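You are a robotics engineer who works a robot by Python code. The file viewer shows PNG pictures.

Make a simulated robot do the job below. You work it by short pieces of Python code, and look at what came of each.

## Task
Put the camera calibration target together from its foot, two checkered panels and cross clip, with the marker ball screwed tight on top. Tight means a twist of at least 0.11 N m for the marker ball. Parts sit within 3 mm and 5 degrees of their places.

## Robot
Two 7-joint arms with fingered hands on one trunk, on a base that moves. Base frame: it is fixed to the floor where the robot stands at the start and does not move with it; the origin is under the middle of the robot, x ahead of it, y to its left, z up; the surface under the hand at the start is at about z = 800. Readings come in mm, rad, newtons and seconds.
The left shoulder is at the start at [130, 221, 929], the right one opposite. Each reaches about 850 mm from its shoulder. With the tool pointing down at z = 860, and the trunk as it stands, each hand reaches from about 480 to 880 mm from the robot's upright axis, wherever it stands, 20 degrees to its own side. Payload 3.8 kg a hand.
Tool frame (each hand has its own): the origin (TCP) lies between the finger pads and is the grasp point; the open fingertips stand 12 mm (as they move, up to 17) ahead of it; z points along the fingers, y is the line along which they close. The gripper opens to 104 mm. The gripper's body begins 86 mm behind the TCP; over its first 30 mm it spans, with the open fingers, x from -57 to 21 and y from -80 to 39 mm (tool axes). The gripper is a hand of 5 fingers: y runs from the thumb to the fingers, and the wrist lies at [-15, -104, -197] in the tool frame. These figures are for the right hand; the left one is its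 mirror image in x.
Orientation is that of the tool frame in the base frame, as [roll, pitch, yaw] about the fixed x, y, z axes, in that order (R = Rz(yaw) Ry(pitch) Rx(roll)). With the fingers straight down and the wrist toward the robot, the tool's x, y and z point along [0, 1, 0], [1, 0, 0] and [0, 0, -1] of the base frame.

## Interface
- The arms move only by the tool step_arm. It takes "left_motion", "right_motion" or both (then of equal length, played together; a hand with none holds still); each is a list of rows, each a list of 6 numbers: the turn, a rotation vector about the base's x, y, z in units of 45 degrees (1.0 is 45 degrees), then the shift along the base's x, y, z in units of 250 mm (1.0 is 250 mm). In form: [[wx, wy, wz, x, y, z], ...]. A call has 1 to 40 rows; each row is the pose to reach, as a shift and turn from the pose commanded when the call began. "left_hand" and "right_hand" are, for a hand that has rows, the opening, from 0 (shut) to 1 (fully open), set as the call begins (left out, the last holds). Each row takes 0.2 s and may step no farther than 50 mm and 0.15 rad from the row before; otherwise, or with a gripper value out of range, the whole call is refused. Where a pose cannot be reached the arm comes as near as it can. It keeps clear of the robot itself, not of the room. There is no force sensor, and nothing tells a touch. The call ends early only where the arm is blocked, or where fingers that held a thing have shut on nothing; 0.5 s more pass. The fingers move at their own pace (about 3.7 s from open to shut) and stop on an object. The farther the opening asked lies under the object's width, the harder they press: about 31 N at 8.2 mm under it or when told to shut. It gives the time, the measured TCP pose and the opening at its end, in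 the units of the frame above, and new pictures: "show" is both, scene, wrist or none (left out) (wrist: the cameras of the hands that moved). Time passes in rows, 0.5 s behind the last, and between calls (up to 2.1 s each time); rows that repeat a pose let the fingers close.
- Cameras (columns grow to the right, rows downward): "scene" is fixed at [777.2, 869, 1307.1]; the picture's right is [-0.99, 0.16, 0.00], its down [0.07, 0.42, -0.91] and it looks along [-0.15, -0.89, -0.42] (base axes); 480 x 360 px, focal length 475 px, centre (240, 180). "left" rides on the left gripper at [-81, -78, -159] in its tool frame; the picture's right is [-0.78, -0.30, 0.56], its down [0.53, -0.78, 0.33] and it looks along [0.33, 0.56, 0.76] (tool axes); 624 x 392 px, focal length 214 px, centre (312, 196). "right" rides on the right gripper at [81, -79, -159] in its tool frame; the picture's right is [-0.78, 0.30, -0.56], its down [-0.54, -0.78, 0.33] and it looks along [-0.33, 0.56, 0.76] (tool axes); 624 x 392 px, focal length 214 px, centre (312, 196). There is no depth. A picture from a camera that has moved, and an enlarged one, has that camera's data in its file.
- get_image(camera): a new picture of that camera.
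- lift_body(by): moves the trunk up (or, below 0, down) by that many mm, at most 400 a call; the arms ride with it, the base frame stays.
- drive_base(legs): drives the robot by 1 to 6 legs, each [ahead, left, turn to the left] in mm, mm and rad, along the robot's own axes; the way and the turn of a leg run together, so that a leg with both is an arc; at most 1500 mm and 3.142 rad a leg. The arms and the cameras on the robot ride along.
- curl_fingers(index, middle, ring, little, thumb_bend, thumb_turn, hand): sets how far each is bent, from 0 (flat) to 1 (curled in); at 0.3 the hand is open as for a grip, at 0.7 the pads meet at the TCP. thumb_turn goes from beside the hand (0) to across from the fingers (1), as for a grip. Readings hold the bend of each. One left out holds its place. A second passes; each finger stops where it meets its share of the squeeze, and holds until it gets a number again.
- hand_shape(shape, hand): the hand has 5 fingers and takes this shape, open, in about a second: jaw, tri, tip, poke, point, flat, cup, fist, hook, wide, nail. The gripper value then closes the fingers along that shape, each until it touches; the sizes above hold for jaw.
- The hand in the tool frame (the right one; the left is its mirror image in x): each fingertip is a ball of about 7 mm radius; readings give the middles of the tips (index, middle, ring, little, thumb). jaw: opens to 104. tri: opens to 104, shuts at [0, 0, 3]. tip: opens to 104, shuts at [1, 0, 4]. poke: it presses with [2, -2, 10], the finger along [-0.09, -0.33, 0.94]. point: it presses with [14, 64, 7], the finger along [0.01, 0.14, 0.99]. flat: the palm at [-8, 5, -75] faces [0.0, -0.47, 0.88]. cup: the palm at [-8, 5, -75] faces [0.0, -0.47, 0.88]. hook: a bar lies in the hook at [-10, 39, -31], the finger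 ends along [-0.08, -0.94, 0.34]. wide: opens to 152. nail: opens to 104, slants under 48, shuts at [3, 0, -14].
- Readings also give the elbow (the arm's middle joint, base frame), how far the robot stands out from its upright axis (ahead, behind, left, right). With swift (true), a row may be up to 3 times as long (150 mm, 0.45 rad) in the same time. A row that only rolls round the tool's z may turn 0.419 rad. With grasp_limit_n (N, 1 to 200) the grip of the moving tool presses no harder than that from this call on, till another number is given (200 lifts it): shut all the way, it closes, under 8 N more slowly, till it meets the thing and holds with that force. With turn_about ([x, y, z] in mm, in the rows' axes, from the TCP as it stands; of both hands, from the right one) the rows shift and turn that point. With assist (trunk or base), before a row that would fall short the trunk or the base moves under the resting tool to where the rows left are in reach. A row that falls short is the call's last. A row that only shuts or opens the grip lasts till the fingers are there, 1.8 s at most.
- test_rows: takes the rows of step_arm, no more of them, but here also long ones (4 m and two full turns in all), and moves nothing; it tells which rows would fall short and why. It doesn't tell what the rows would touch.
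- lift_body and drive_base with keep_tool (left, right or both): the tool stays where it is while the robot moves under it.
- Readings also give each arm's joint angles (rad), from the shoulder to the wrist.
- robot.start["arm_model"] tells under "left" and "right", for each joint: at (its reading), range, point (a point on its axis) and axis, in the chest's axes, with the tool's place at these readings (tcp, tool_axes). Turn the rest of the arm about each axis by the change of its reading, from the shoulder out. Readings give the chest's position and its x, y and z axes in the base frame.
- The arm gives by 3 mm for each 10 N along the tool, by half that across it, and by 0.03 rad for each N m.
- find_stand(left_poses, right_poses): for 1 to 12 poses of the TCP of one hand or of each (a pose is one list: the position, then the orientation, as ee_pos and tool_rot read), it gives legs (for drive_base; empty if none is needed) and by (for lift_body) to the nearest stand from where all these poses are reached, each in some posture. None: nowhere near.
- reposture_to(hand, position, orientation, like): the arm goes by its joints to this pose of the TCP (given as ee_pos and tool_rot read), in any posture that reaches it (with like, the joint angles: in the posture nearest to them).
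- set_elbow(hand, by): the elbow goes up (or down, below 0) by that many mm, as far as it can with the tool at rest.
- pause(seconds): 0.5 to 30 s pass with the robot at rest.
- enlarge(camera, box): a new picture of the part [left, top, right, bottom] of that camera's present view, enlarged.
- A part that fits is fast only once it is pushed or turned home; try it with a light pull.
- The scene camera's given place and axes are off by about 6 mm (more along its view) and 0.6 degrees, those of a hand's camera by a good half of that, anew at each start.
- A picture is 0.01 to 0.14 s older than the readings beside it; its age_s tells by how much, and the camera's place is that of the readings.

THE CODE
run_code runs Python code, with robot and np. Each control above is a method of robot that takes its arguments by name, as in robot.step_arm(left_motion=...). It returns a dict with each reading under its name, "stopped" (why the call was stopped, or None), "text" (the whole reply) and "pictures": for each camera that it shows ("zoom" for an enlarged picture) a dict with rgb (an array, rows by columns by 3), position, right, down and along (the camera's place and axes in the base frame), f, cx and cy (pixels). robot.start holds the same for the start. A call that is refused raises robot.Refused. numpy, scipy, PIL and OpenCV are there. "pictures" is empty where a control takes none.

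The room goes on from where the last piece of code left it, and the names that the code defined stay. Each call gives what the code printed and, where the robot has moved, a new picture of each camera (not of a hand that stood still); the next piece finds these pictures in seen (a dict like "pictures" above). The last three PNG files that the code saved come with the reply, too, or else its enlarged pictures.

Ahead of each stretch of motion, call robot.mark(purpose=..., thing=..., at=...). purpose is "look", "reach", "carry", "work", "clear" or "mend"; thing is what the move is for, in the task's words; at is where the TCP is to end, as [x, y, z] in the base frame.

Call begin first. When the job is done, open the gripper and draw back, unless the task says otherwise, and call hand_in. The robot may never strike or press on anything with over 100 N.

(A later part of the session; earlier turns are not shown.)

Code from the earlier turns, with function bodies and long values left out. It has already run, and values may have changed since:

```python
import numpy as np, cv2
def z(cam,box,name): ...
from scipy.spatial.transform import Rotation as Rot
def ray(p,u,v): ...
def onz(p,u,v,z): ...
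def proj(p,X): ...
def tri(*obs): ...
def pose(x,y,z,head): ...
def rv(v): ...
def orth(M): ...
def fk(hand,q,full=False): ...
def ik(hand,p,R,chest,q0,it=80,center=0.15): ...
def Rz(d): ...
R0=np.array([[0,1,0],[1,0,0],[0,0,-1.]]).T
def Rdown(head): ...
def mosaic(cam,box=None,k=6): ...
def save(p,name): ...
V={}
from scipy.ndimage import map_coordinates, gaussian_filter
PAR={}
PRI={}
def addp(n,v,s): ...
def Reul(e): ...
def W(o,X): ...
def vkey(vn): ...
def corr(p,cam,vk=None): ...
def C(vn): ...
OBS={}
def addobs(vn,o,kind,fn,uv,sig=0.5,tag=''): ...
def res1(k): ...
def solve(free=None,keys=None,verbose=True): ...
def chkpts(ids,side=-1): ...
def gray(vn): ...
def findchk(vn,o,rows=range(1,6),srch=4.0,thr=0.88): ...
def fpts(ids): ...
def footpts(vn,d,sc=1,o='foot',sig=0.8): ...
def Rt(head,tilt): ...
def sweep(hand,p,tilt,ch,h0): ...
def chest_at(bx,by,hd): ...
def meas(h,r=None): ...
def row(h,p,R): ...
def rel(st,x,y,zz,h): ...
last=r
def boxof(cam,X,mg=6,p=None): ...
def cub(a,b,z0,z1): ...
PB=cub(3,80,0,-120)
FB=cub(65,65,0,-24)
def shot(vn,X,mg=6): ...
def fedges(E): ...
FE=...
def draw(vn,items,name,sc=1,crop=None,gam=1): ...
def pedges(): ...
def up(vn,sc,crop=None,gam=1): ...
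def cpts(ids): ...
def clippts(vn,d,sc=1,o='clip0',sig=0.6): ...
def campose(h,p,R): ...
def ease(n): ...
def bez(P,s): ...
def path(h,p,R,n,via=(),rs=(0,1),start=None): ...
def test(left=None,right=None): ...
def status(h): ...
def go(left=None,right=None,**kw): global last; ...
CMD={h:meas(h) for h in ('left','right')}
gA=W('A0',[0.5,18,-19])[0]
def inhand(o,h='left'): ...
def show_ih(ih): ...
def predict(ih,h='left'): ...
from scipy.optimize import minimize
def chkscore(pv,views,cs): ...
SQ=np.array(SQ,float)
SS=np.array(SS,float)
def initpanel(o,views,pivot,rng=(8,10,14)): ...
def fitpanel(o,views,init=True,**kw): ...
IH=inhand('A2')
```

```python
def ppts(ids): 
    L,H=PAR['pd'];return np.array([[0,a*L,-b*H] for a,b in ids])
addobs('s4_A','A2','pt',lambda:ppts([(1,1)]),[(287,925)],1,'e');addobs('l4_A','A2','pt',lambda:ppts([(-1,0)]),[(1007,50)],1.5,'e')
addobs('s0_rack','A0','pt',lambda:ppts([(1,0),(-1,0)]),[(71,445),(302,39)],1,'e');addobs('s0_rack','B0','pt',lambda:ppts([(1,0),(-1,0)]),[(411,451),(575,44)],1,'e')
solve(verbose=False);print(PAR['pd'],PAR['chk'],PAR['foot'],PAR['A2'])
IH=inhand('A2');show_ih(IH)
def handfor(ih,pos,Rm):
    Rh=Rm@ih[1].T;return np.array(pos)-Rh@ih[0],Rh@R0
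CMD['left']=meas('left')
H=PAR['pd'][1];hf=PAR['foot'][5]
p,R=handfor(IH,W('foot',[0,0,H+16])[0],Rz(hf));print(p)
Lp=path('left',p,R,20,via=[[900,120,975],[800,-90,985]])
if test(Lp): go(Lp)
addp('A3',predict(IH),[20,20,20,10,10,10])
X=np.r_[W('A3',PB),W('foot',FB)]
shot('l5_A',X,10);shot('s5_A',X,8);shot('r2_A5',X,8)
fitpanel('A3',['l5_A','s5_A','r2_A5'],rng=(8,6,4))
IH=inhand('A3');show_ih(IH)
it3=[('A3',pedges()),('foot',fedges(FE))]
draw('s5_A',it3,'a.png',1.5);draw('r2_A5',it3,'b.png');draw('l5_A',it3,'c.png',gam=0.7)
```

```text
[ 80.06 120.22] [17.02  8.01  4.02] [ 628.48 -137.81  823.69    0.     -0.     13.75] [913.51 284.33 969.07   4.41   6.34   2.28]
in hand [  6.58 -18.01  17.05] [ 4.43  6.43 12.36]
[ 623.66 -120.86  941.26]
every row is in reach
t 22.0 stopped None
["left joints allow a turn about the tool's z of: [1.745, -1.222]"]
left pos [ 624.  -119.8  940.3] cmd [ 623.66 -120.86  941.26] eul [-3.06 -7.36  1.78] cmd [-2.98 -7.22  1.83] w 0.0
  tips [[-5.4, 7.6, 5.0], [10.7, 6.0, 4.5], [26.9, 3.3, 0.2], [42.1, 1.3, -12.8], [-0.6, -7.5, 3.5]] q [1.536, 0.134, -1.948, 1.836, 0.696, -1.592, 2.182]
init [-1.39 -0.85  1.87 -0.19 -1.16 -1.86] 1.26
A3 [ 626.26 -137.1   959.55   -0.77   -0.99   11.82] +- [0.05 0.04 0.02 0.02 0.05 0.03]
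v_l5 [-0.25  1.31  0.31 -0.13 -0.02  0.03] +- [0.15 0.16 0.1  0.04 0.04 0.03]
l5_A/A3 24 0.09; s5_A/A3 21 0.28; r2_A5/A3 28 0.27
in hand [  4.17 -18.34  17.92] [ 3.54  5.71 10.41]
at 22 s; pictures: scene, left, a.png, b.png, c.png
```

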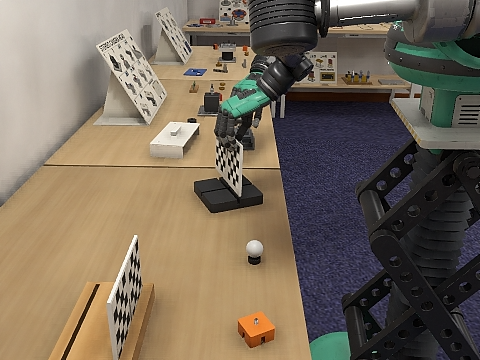

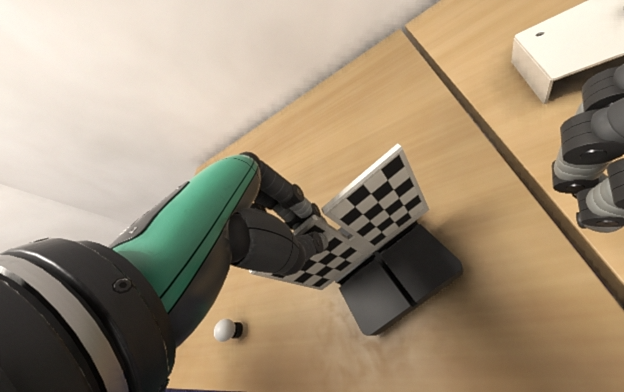

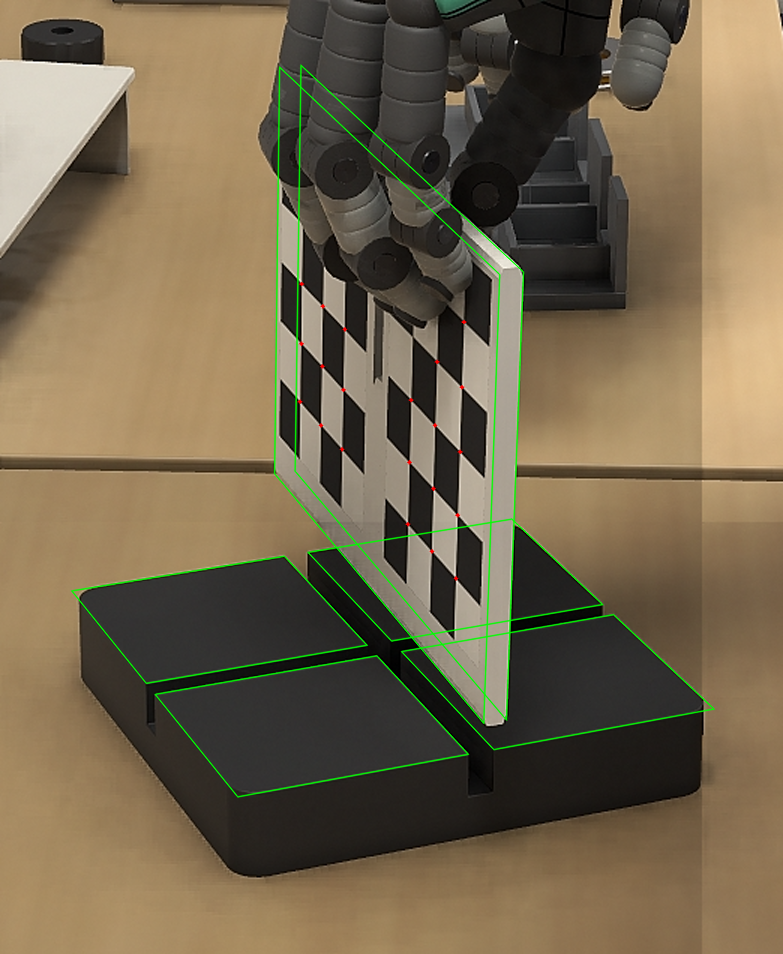

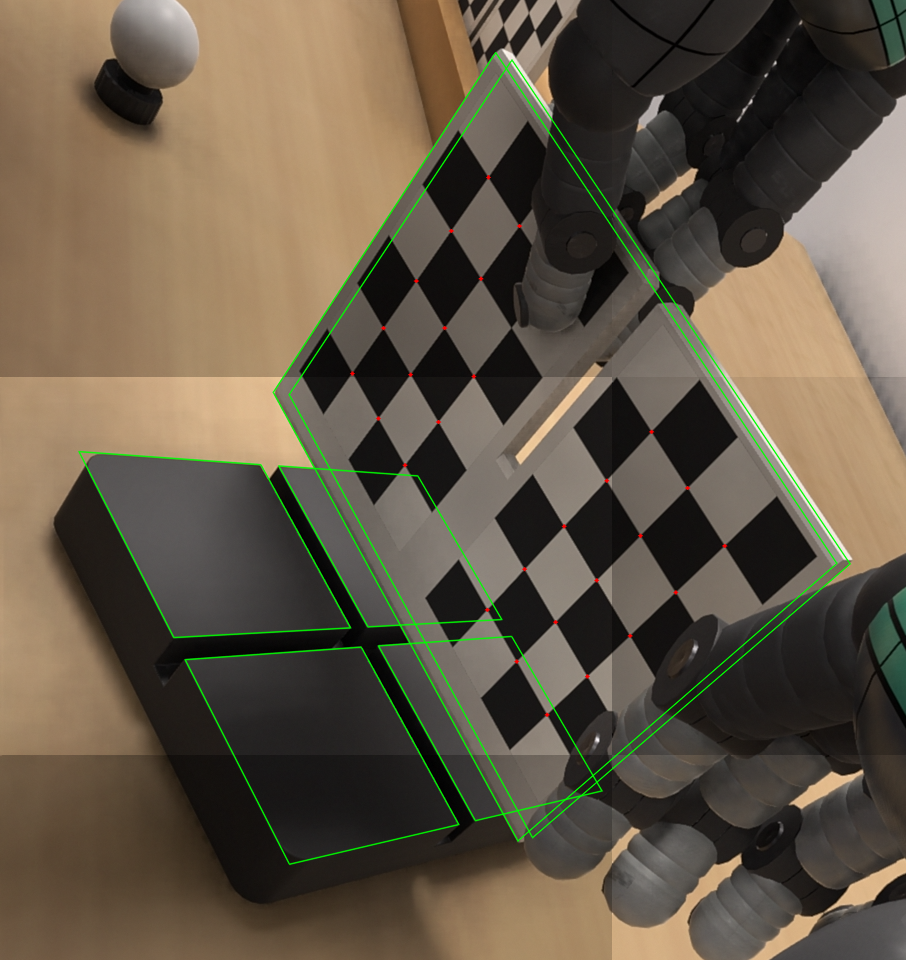

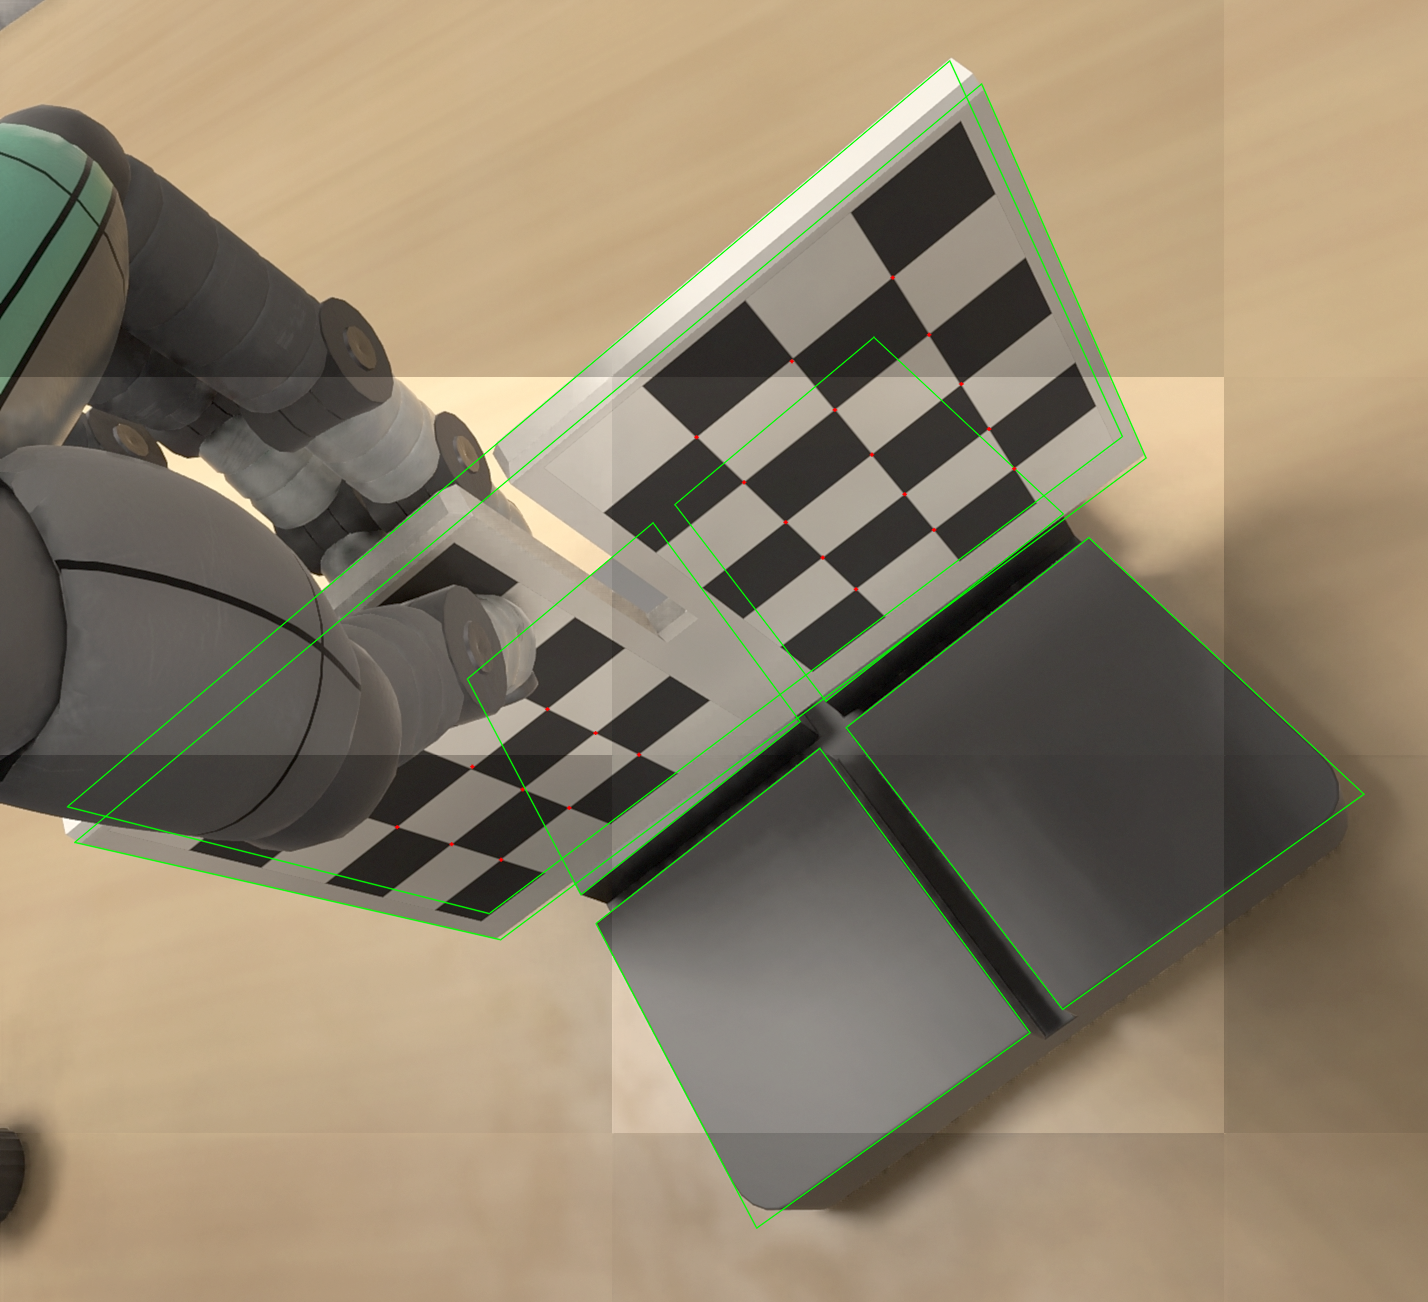

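```python
def hidden(c,X,occ):
    out=np.zeros(len(X),bool)
    for o,lo,hi in occ:
        Rm=Reul(PAR[o][3:]);a=(X-PAR[o][:3])@Rm;b=(c['position']-PAR[o][:3])@Rm;d=b-a+1e-9
        t1=(np.array(lo)-a)/d;t2=(np.array(hi)-a)/d
        tn=np.minimum(t1,t2).max(1);tf=np.maximum(t1,t2).min(1)
        out|=(tn<tf)&(tf>1e-3)&(tn<1)
    return out
def pocc(o,m=1.5): return (o,[-3-m,-80-m,-120-m],[3+m,80+m,m])
def findedges(vn,o,E,ptsfn,occ=(),srch=5,thr=0.05,ts=np.linspace(.1,.8,7),sig=1.0,ch=None,tag=''):
    c=C(vn);g=np.log(gray(vn)+15) if ch is None else ch
    A=ptsfn([e[0] for e in E]);B=ptsfn([e[1] for e in E]);ids=[];uv=[]
    s=np.arange(-srch-2,srch+2.01,.25);al=np.arange(-4,4.1,1)
    for k in range(len(E)):
        X=W(o,A[k]+ts[:,None]*(B[k]-A[k]));hd=hidden(c,X,occ);q=proj(c,X)
        d=q[-1]-q[0];d/=np.linalg.norm(d);n=np.array([-d[1],d[0]])
        for qq,hh in zip(q,hd):
            if hh or qq.min()<srch+7 or qq[0]>g.shape[1]-srch-7 or qq[1]>g.shape[0]-srch-7: continue
            P=qq-0.5+s[:,None,None]*n+al[None,:,None]*d
            pr=map_coordinates(g,[P[...,1],P[...,0]],order=1).mean(1)
            gr=np.abs(gaussian_filter(pr,4,order=1))[8:-8]*4;i=gr.argmax()
            if gr[i]<thr or i in(0,len(gr)-1): continue
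            ids.append(k);uv.append(qq+n*s[8+i])
    ids=np.array(ids,int)
    if len(ids): addobs(vn,o,'ln',lambda ids=ids:(ptsfn([e[0] for e in E])[ids],ptsfn([e[1] for e in E])[ids]),uv,sig,tag+'L')
    return len(ids)
def rename(a,b):
    V[b]=V.pop(a)
    for k in [k for k in OBS if k[0]==a]:
        fn,uv,s=OBS.pop(k);addobs(b,k[1],k[2],fn,uv,s,k[3])
rename('r2_A3','r3_A');rename('r2_A4','r4_A');rename('r2_A5','r5_A')
print([findedges(v,'foot',FE,fpts,[pocc('A3')]) for v in ('l5_A','s5_A','r5_A')],[findedges(v,'foot',FE,fpts,srch=3) for v in ('s0_foot','r2_foot')])
solve(verbose=False)
for n in ('c_scene','c_left','c_right','v_l5','v_r5','v_r2','v_l4','v_l3','fd','foot','A3'): print(n,PAR[n])
def relto(o,f,pts):
    return (W(o,pts)-PAR[f][:3])@Reul(PAR[f][3:])
CORN=[[0,65,-120],[0,-65,-120],[0,0,-120],[0,0,0]]
print(relto('A3','foot',CORN))
draw('r5_A',[],'a.png',crop=[40,420,620,920],sc=1.5);draw('l5_A',[],'b.png',crop=[550,480,1400,1250],gam=.7)
```

```text
[55, 83, 70] [106, 108]
c_scene [ 3.98 -3.66  0.44  0.54  0.35 -0.65]
c_left [-0.05 -0.1   2.59 -0.22 -0.26  0.24]
c_right [ 1.22  1.31 -4.47 -0.08 -0.04 -0.24]
v_l5 [-0.15  0.28  0.34 -0.13  0.    0.05]
v_r5 [ 0.2   0.01  0.17  0.01 -0.03  0.02]
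v_r2 [-0.12 -0.05 -0.27 -0.    0.02 -0.01]
v_l4 [-0.24 -0.33 -0.26  0.07 -0.01 -0.05]
v_l3 [ 0.11  0.24 -0.07  0.06  0.04 -0.04]
fd [64.94  3.36 11.95 24.  ]
foot [ 628.28 -138.07  824.47   -0.01    0.     13.83]
A3 [ 626.3  -137.56  960.42   -0.74   -0.87   11.88]
[[  2.18  64.31  15.15]
 [ -2.26 -65.6   16.81]
 [ -0.04  -0.65  15.98]
 [ -1.82   0.95 135.95]]
at 22 s; pictures: a.png, b.png
```

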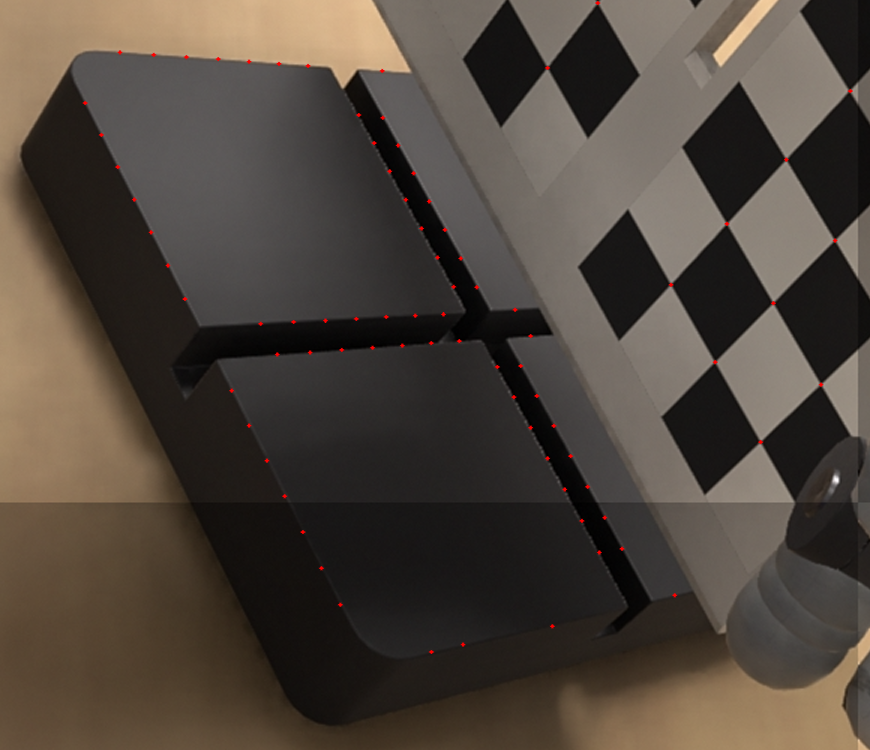

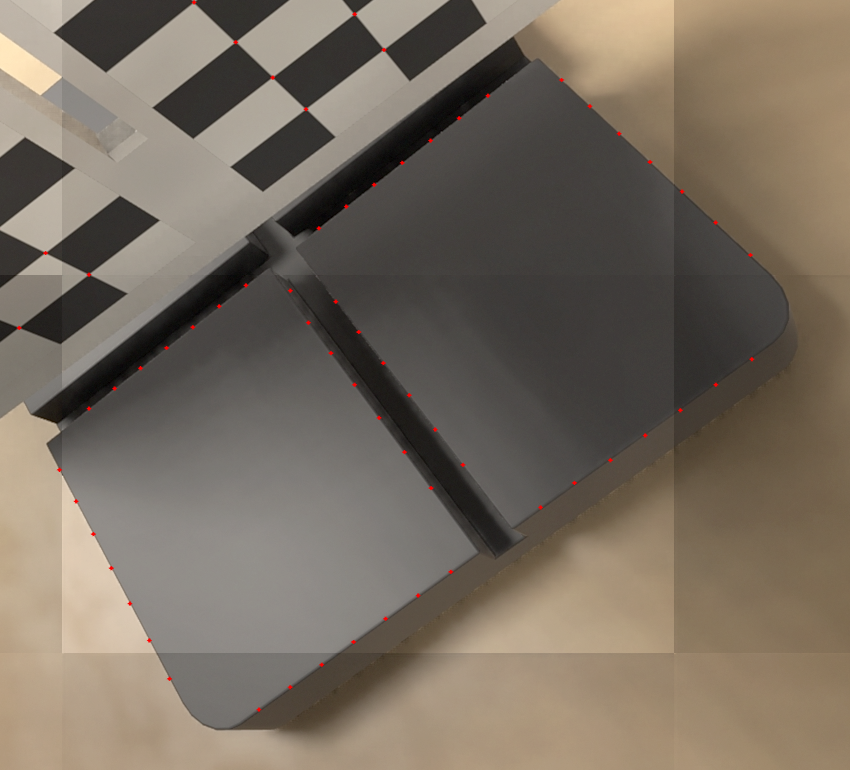

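```python
def objmove(o,pos,Rm,h='left'):
    dR=Rm@Reul(PAR[o][3:]).T;pm,_=meas(h)
    pn=np.array(pos)+dR@(pm-PAR[o][:3])
    return CMD[h][0]+(pn-pm),dR@CMD[h][1]
K=[5];FOOT=['foot']
def lookp(o,guess,others=(),newfoot=False,init=True,rng=(4,4,4),pics=True):
    K[0]+=1;k=K[0];addp(o,guess,[20,20,20,10,10,10])
    if newfoot:
        f='foot%d'%k;addp(f,PAR[FOOT[0]],[5,5,.1,.02,.02,3]);FOOT[0]=f
    f=FOOT[0]
    for a,b in others: addp(a,PAR[b],[5,5,5,3,3,3])
    os=[o]+[a for a,b in others]
    X=np.concatenate([W(a,PB) for a in os]+[W(f,FB)]);vs=['%s%d_P'%(c,k) for c in 'lsr']
    for v in vs: shot(v,X,8)
    if init: initpanel(o,vs,meas('left')[0],rng=rng)
    for it in range(2):
        n=[findchk(v,a) for a in os for v in vs];m=[findedges(v,f,FE,fpts,[pocc(a) for a in os],srch=7 if it==0 else 3) for v in vs]
        solve(os+[vkey(v) for v in vs if vkey(v) in PAR]+([f] if newfoot else []),verbose=False)
    print(n,m,'res',[round(np.median(np.abs(res1(q)))*OBS[q][2]*1.48,2).item() for q in OBS if q[0] in vs])
    if newfoot: print(f,PAR[f])
    for a in os: print(a,PAR[a]);print(relto(a,f,CORN))
    if pics:
        for v,nm in zip(vs[1:],'ab'): save(V[v],nm+'.png')
    return vs
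hf=PAR['foot'][5]
go(path('left',*objmove('A3',W('foot',[0,0,123])[0],Rz(hf)),4))
vs=lookp('A4',np.r_[W('foot',[0,0,123])[0],0,0,hf]);show_ih(inhand('A4'))
```

```text
t 23.0 stopped None
["left joints allow a turn about the tool's z of: [1.745, -1.222]"]
left pos [ 624.2 -119.6  927.9] cmd [ 624.69 -121.26  928.52] eul [-2.65 -6.44  3.52] cmd [-2.4  -6.23  3.71] w 0.0
  tips [[-5.4, 7.6, 5.0], [10.7, 6.0, 4.5], [26.9, 3.3, 0.2], [42.1, 1.3, -12.8], [-0.6, -7.5, 3.5]] q [1.504, 0.122, -1.95, 1.794, 0.698, -1.588, 2.189]
init [ 0.06 -0.34 -0.43 -0.53 -0.11 -0.16] 1.27
[24, 20, 28] [42, 52, 55] res [0.07, 0.21, 0.13, 1.19, 0.0, 0.39]
A4 [ 628.1  -137.65  947.14   -0.27   -0.13   13.61]
[[  0.43  64.89   2.38]
 [ -0.06 -65.11   2.96]
 [  0.19  -0.11   2.67]
 [ -0.09   0.43 122.67]]
in hand [  4.92 -19.11  17.94] [ 3.49  5.74 10.43]
at 23 s; pictures: scene, left, a.png, b.png
```

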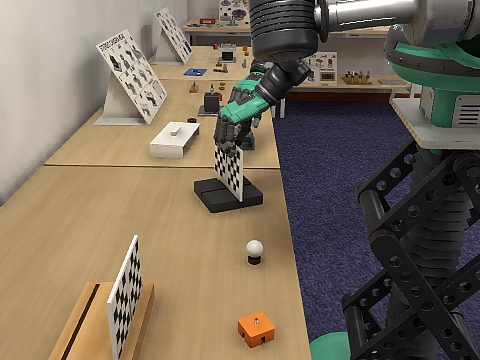

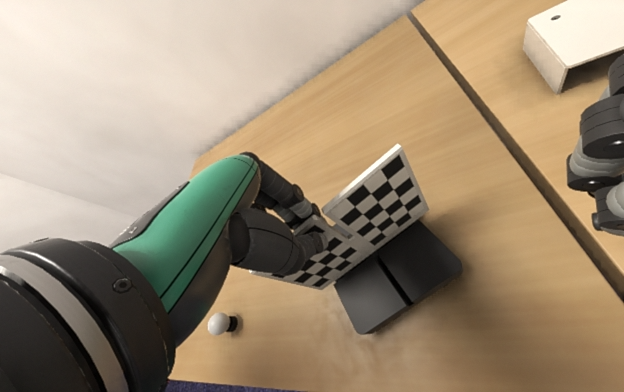

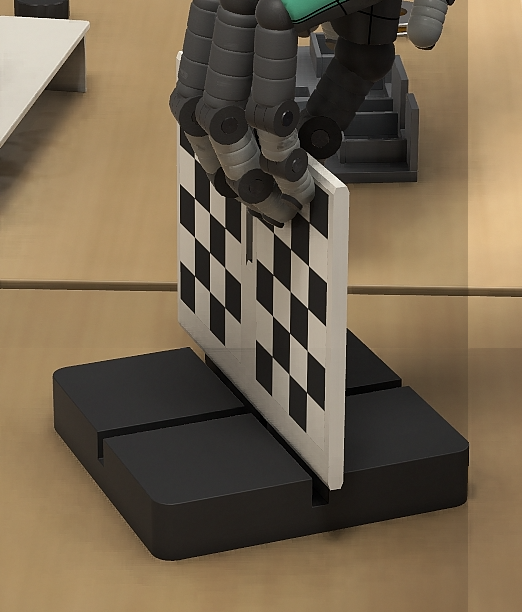

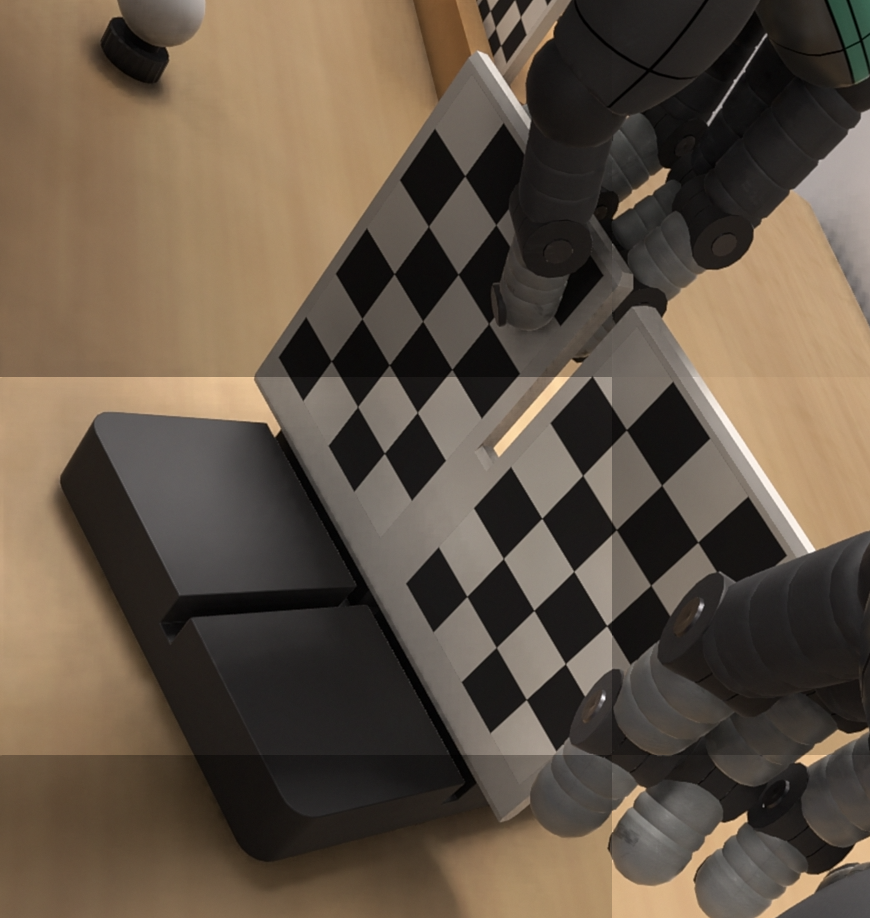

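```python
p,R=objmove('A4',W('foot',[0,0,108-2.5])[0],Rz(hf))
robot.mark(purpose='work',thing='checkered panel with the slot on top',at=list(p))
go(path('left',p,R,6))
vs=lookp('A5',np.r_[W('foot',[0,0,108])[0],0,0,hf],newfoot=True);show_ih(inhand('A5'))
```

```text
t 24.3 stopped None
["left joints allow a turn about the tool's z of: [3.84, -1.222]"]
left pos [ 624.5 -120.   913.4] cmd [ 624.75 -121.6   911.43] eul [-2.08 -6.33  3.85] cmd [-2.16 -6.05  3.9 ] w 0.0
  tips [[-5.4, 7.6, 5.0], [10.7, 6.0, 4.5], [26.9, 3.3, 0.2], [42.1, 1.3, -12.8], [-0.4, -7.7, 3.0]] q [1.475, 0.106, -1.965, 1.758, 0.684, -1.578, 2.192]
init [-0.16  0.32  1.64  0.26 -0.63 -0.06] 1.29
[24, 20, 28] [42, 52, 40] res [0.07, 0.18, 0.11, 0.89, 0.42, 0.34]
foot7 [ 628.51 -137.64  824.58   -0.01    0.01   13.72]
A5 [ 628.1  -137.28  932.85    0.03   -0.18   13.74]
[[  0.04  65.51 -11.68]
 [  0.08 -64.49 -11.78]
 [  0.06   0.51 -11.73]
 [ -0.33   0.42 108.27]]
in hand [  4.56 -18.16  18.42] [ 3.18  5.7  10.16]
at 24 s; pictures: scene, left, a.png, b.png
```

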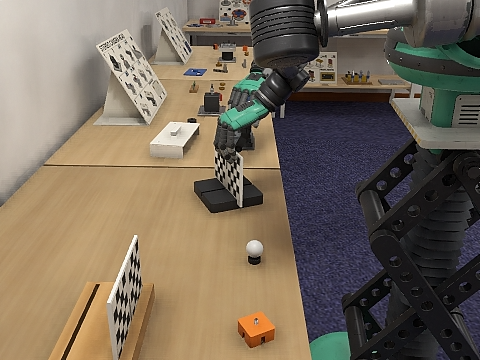

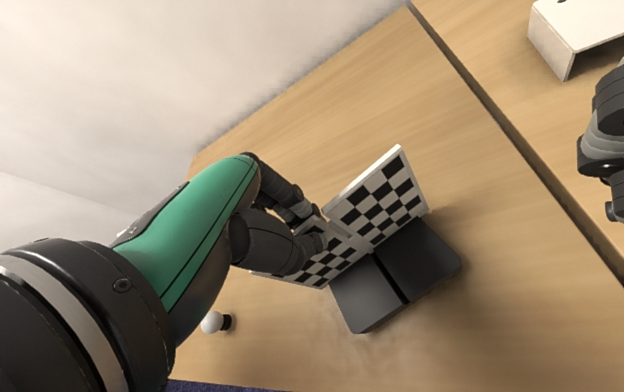

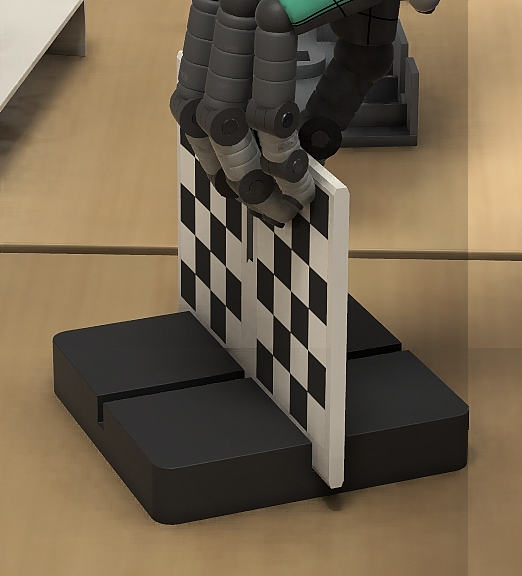

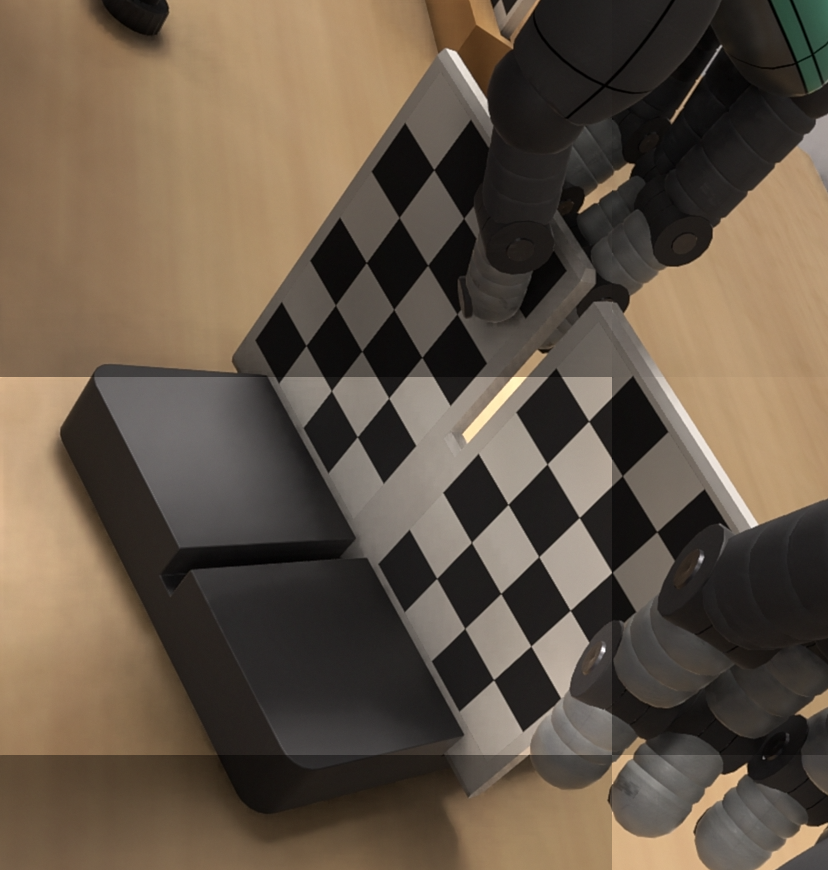

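```python
for nm,a,b in [('DIP',(676,303),(467,452)),('PIP',(757,237),(362,347)),('thumb IP',(581,244),(478,645))]:
    X,e=tri((C('r5_A'),*a),(C('l5_A'),*b));print(nm,(X-PAR['A3'][:3])@Reul(PAR['A3'][3:]),e)
print(PAR['B0'],PAR['A0'],PAR['A1'])
```

```text
DIP [ 6.78 -0.37 -2.69] [0.25 0.25]
PIP [12.79 -1.54 19.78] [0.13 0.13]
thumb IP [-19.17  11.54  -2.85] [0.26 0.26]
[836.63 300.21 926.9    0.02   0.05 -10.14] [905.6  287.87 926.87   0.01   0.03 -10.14] [905.58 287.95 926.84  -0.05   0.01  -9.89]
at 24 s; pictures: none, as the robot has not moved
```

```python
def poly(P,s,r):
    P=[np.array(p,float) for p in P];X=[P[0]]
    for i in range(1,len(P)-1):
        a,b=P[i-1]-P[i],P[i+1]-P[i];la,lb=np.linalg.norm(a),np.linalg.norm(b)
        ra,rb=r[i-1];A=P[i]+a/la*min(ra,la);B=P[i]+b/lb*min(rb,lb)
        X+=[(1-t)**2*A+2*t*(1-t)*P[i]+t*t*B for t in np.linspace(0,1,40)]
    X=np.array(X+[P[-1]]);d=np.r_[0,np.cumsum(np.linalg.norm(np.diff(X,axis=0),axis=1)+1e-9)];d/=d[-1]
    return np.stack([np.interp(s,d,X[:,k]) for k in range(3)],1)
def ppath(h,pts,R,n,r,rs=(0.1,0.9)):
    p0,Rc=CMD[h];t=np.arange(1,n+1)/n;s=0.5*ease(n)+0.5*t**3*(10-15*t+6*t*t);X=poly([p0,*pts],s,r)
    w=Rot.from_matrix(R@Rc.T).as_rotvec();u=np.clip((s-rs[0])/(rs[1]-rs[0]),0,1)
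    return [(X[i],rv(w*u[i])@Rc) for i in range(n)]
tcpA=(meas('left')[0]-PAR['A5'][:3])@Reul(PAR['A5'][3:]);print(tcpA)
robot.mark(purpose='clear',thing='checkered panel with the slot on top',at=list(CMD['left'][0]+[0,0,60]))
go(path('left',CMD['left'][0]+[0,0,2],CMD['left'][1],4),left_hand=0.28)
CMD['left']=meas('left')
gB=W('B0',[tcpA[0],29,-18])[0];RB=Rz(PAR['B0'][5])@Reul([1,5.5,10]).T@R0
p0=CMD['left'][0]
Lp=ppath('left',[[p0[0],p0[1],985],[gB[0],gB[1],985],gB+[0,0,36]],RB,20,[(35,120),(140,35)])
robot.mark(purpose='reach',thing='checkered panel with the slot below',at=list(gB))
if test(Lp): go(Lp)
shot('l8_B',W('B0',PB));print(findchk('l8_B','B0',srch=6));solve(['v_l8'])
```

```text
[  0.55  17.63 -19.47]
t 26.7 stopped None
["left joints allow a turn about the tool's z of: [1.745, -1.222]"]
left pos [ 624.1 -119.1  912.7] cmd [ 624.75 -121.6   913.43] eul [-2.07 -6.22  3.85] cmd [-2.16 -6.05  3.9 ] w 27.6
  tips [[-4.8, 21.3, 3.8], [11.5, 22.4, 3.6], [28.7, 22.3, 0.0], [42.0, 24.0, -11.9], [0.2, -22.7, 2.4]] q [1.475, 0.108, -1.963, 1.763, 0.682, -1.58, 2.192]
every row is in reach
t 31.1 stopped None
["left joints allow a turn about the tool's z of: [0.0, 0.0]"]
left pos [843.9 330.4 947.1] cmd [842.26 328.67 944.91] eul [ -0.06  -5.42 -20.09] cmd [ -0.03  -5.59 -20.09] w 27.6
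  tips [[-4.8, 21.3, 3.8], [11.5, 22.4, 3.6], [28.7, 22.3, 0.0], [42.0, 24.0, -11.9], [0.2, -22.7, 2.4]] q [1.785, 1.405, -2.169, 1.672, 1.271, -0.433, 0.394]
27
v_l8 [-1.39  0.21 -0.36 -0.01 -0.09 -0.1 ] +- [0.13 0.13 0.09 0.03 0.03 0.02]
l8_B/B0 27 0.10
at 31 s; pictures: scene, left, 241_zoom.png, 242_zoom.png, 243_zoom.png
```

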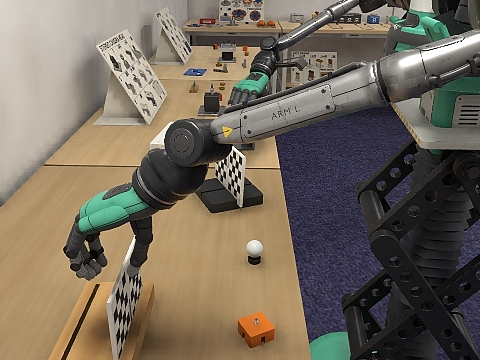

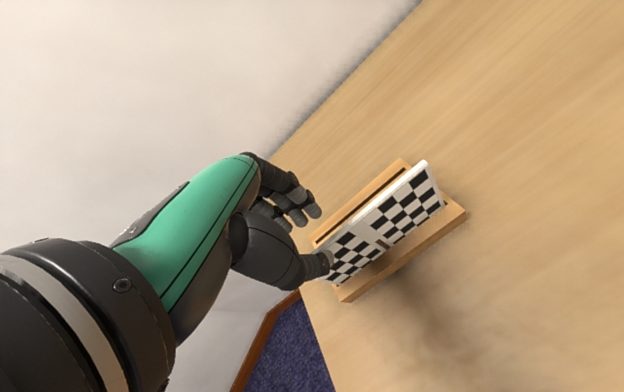

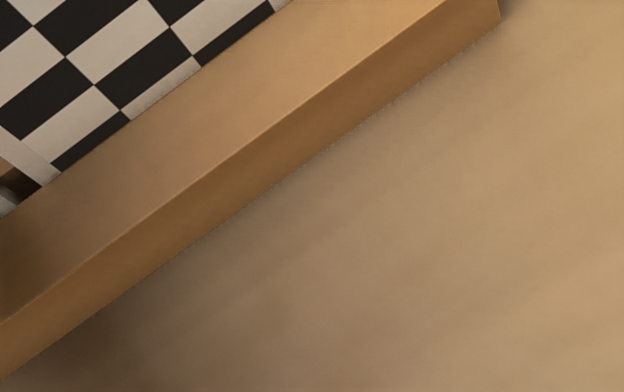

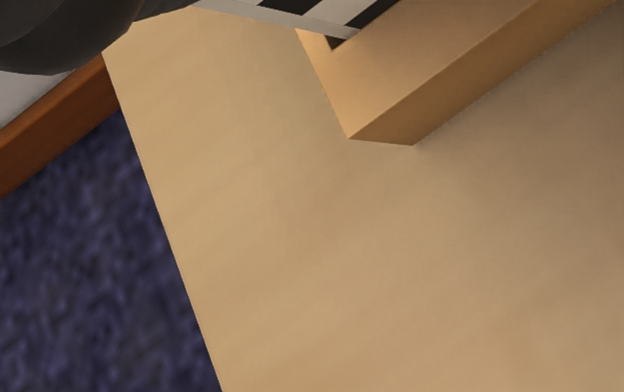

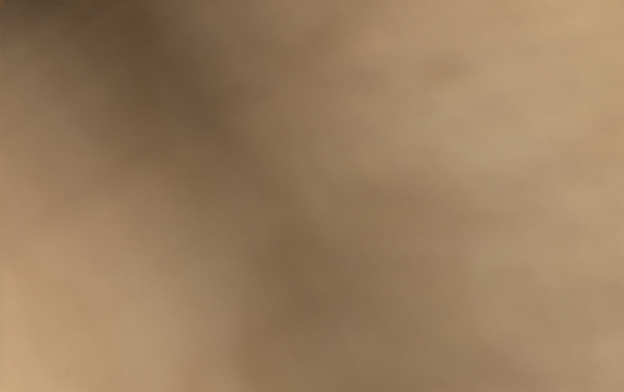

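```python
def truepose(vn,h='left'):
    c1=C(vn);c0=corr(V[vn],V[vn]['cam'])
    M=lambda c:np.array([c['right'],c['down'],c['along']]).T
    dR=M(c1)@M(c0).T;p,R=meas(h)
    return c1['position']+dR@(p-c0['position']),dR@R
CMD['left']=truepose('l8_B');print(CMD['left'][0])
go(path('left',gB,RB,4),left_hand=0.2)
go([CMD['left']],left_hand=0.0)
robot.mark(purpose='carry',thing='checkered panel with the slot below',at=list(W(FOOT[0],[29,0,90])[0]))
go(path('left',CMD['left'][0]+[0,0,45],CMD['left'][1],6))
addp('B1',PAR['B0']+[0,0,44,0,0,0],[20,20,20,10,10,10])
shot('l9_B',W('B1',PB),20);shot('s9_B',W('B1',PB),15)
fitpanel('B1',['l9_B','s9_B'],rng=(14,6,6))
IH=inhand('B1');show_ih(IH);save(V['s9_B'],'a.png')
```

```text
[844.32 331.6  948.2 ]
t 32.2 stopped None
["left joints allow a turn about the tool's z of: [0.0, 0.0]"]
left pos [840.9 325.2 907.1] cmd [842.26 328.67 908.91] eul [ -0.12  -5.42 -20.09] cmd [ -0.03  -5.59 -20.09] w 19.6
  tips [[-6.0, 17.1, 4.3], [10.9, 18.3, 4.8], [28.3, 18.3, -0.1], [41.6, 20.1, -11.8], [0.3, -18.2, 3.0]] q [1.682, 1.347, -2.182, 1.625, 1.152, -0.33, 0.531]
t 33.9 stopped None
["left joints allow a turn about the tool's z of: [0.0, 0.0]"]
left pos [840.8 325.  907.3] cmd [842.26 328.67 908.91] eul [ -0.06  -5.42 -20.21] cmd [ -0.03  -5.59 -20.09] w 0.0
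  tips [[-6.4, 8.1, 5.0], [10.9, 6.0, 3.8], [28.4, 3.1, 0.1], [42.3, 3.1, -11.3], [-1.1, -6.8, 1.9]] q [1.682, 1.347, -2.18, 1.625, 1.154, -0.328, 0.529]
t 35.4 stopped None
["left joints allow a turn about the tool's z of: [0.0, 0.0]"]
left pos [838.4 325.6 952.6] cmd [842.26 328.67 953.91] eul [ -0.06  -5.42 -20.09] cmd [ -0.03  -5.59 -20.09] w 0.0
  tips [[-5.6, 9.0, 5.1], [12.3, 5.5, 3.4], [27.1, -0.4, -1.0], [42.3, 3.1, -11.3], [-1.8, -7.4, 1.9]] q [1.763, 1.424, -2.122, 1.703, 1.243, -0.463, 0.414]
init [-0.57 -2.95  2.21  4.14  1.57  7.92] 0.78
B1 [839.75 297.01 970.63   4.36   1.58  -2.22] +- [0.05 0.25 0.18 0.03 0.04 0.03]
v_l9 [ 0.05 -0.02  0.56  0.04  0.07 -0.15] +- [0.25 0.18 0.15 0.04 0.04 0.03]
l9_B/B1 24 0.09; s9_B/B1 22 0.23
in hand [ 12.74 -26.4   16.87] [ 6.09  6.72 18.  ]
at 35 s; pictures: scene, left, a.png
```

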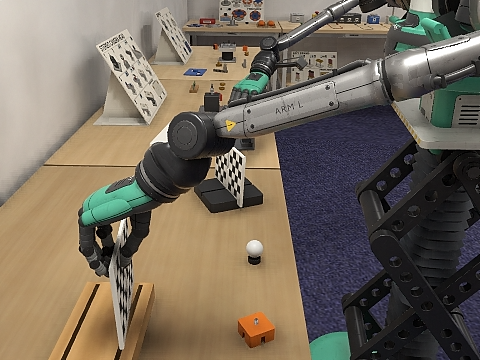

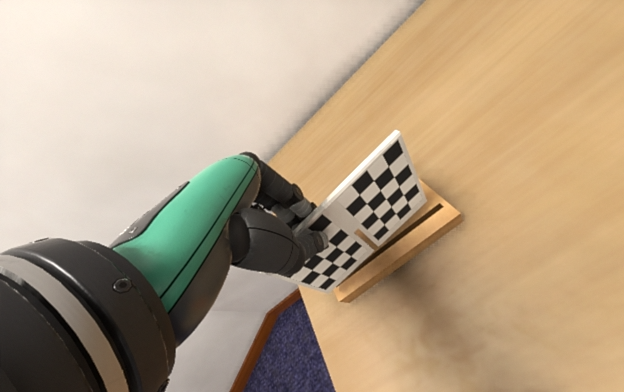

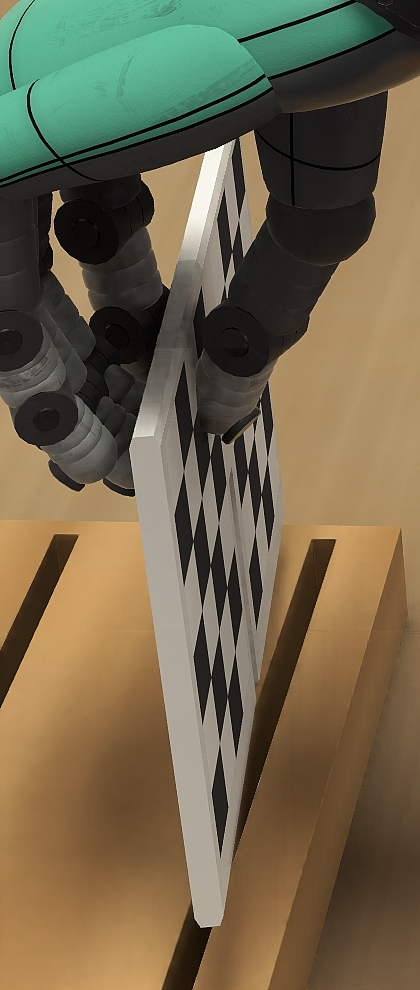

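```python
CMD['left']=truepose('l9_B')
f=FOOT[0];hf=PAR[f][5]
p,R=handfor(IH,W(f,[0,0,108+120+20])[0],Rz(hf-90));print(p)
Lp=path('left',p,R,20,via=[[815,290,1075]])
cl=[]
for pp,RR in Lp:
    Rh=RR@R0.T;X=pp+(IH[0]+np.array([[0,y,-120] for y in(-80,0,80)])@IH[1].T)@Rh.T
    cl.append((round(np.linalg.norm(X[:,:2]-PAR[f][:2],axis=1).min()),round(X[:,2].min())))
print(cl)
if all(d>110 or zz>945 for d,zz in cl) and test(Lp):
    go(Lp)
    vs=lookp('B2',predict(IH),others=[('A6','A5')],rng=(8,6,8));show_ih(inhand('B2'))
```

```text
[ 654.36 -129.24 1052.38]
[(416, 848), (410, 858), (398, 872), (379, 888), (354, 903), (324, 917), (290, 927), (254, 936), (217, 943), (180, 947), (146, 951), (114, 953), (86, 954), (66, 955), (56, 955), (53, 954), (31, 954), (14, 953), (4, 953), (0, 953)]
every row is in reach
t 39.8 stopped None
["left joints allow a turn about the tool's z of: [2.443, -0.175]"]
left pos [ 654.2 -130.3 1054.6] cmd [ 654.36 -129.24 1052.38] eul [ -3.77  -8.5  -93.85] cmd [ -3.76  -8.25 -93.65] w 0.0
  tips [[-6.1, 7.9, 3.9], [10.5, 4.9, 4.8], [28.4, 1.1, 0.5], [42.3, 3.1, -11.3], [0.3, -7.8, 3.1]] q [1.663, 0.56, -1.754, 1.681, 1.981, -0.679, -0.445]
init [ 0.48  0.77 -1.84  0.14 -1.36 -2.73] 1.41
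[24, 29, 27, 0, 30, 30] [64, 53, 40] res [0.31, 0.36, 0.28, 0.19, 0.17, 0.81, 0.37, 0.56]
B2 [ 629.7  -137.28 1072.5    -0.48   -0.2   -79.81]
[[ 65.08  -4.32 127.39]
 [-64.67   3.69 128.45]
 [  0.2   -0.31 127.92]
 [  1.2    0.   247.92]]
A6 [ 622.02 -139.06  932.64    0.15   -3.3    13.8 ]
[[  0.17  65.48 -11.56]
 [  0.35 -64.52 -11.93]
 [  0.26   0.48 -11.74]
 [ -6.66   0.13 108.06]]
in hand [ 11.16 -25.    14.82] [ 5.28  7.11 14.67]
at 40 s; pictures: scene, left, a.png, b.png
```

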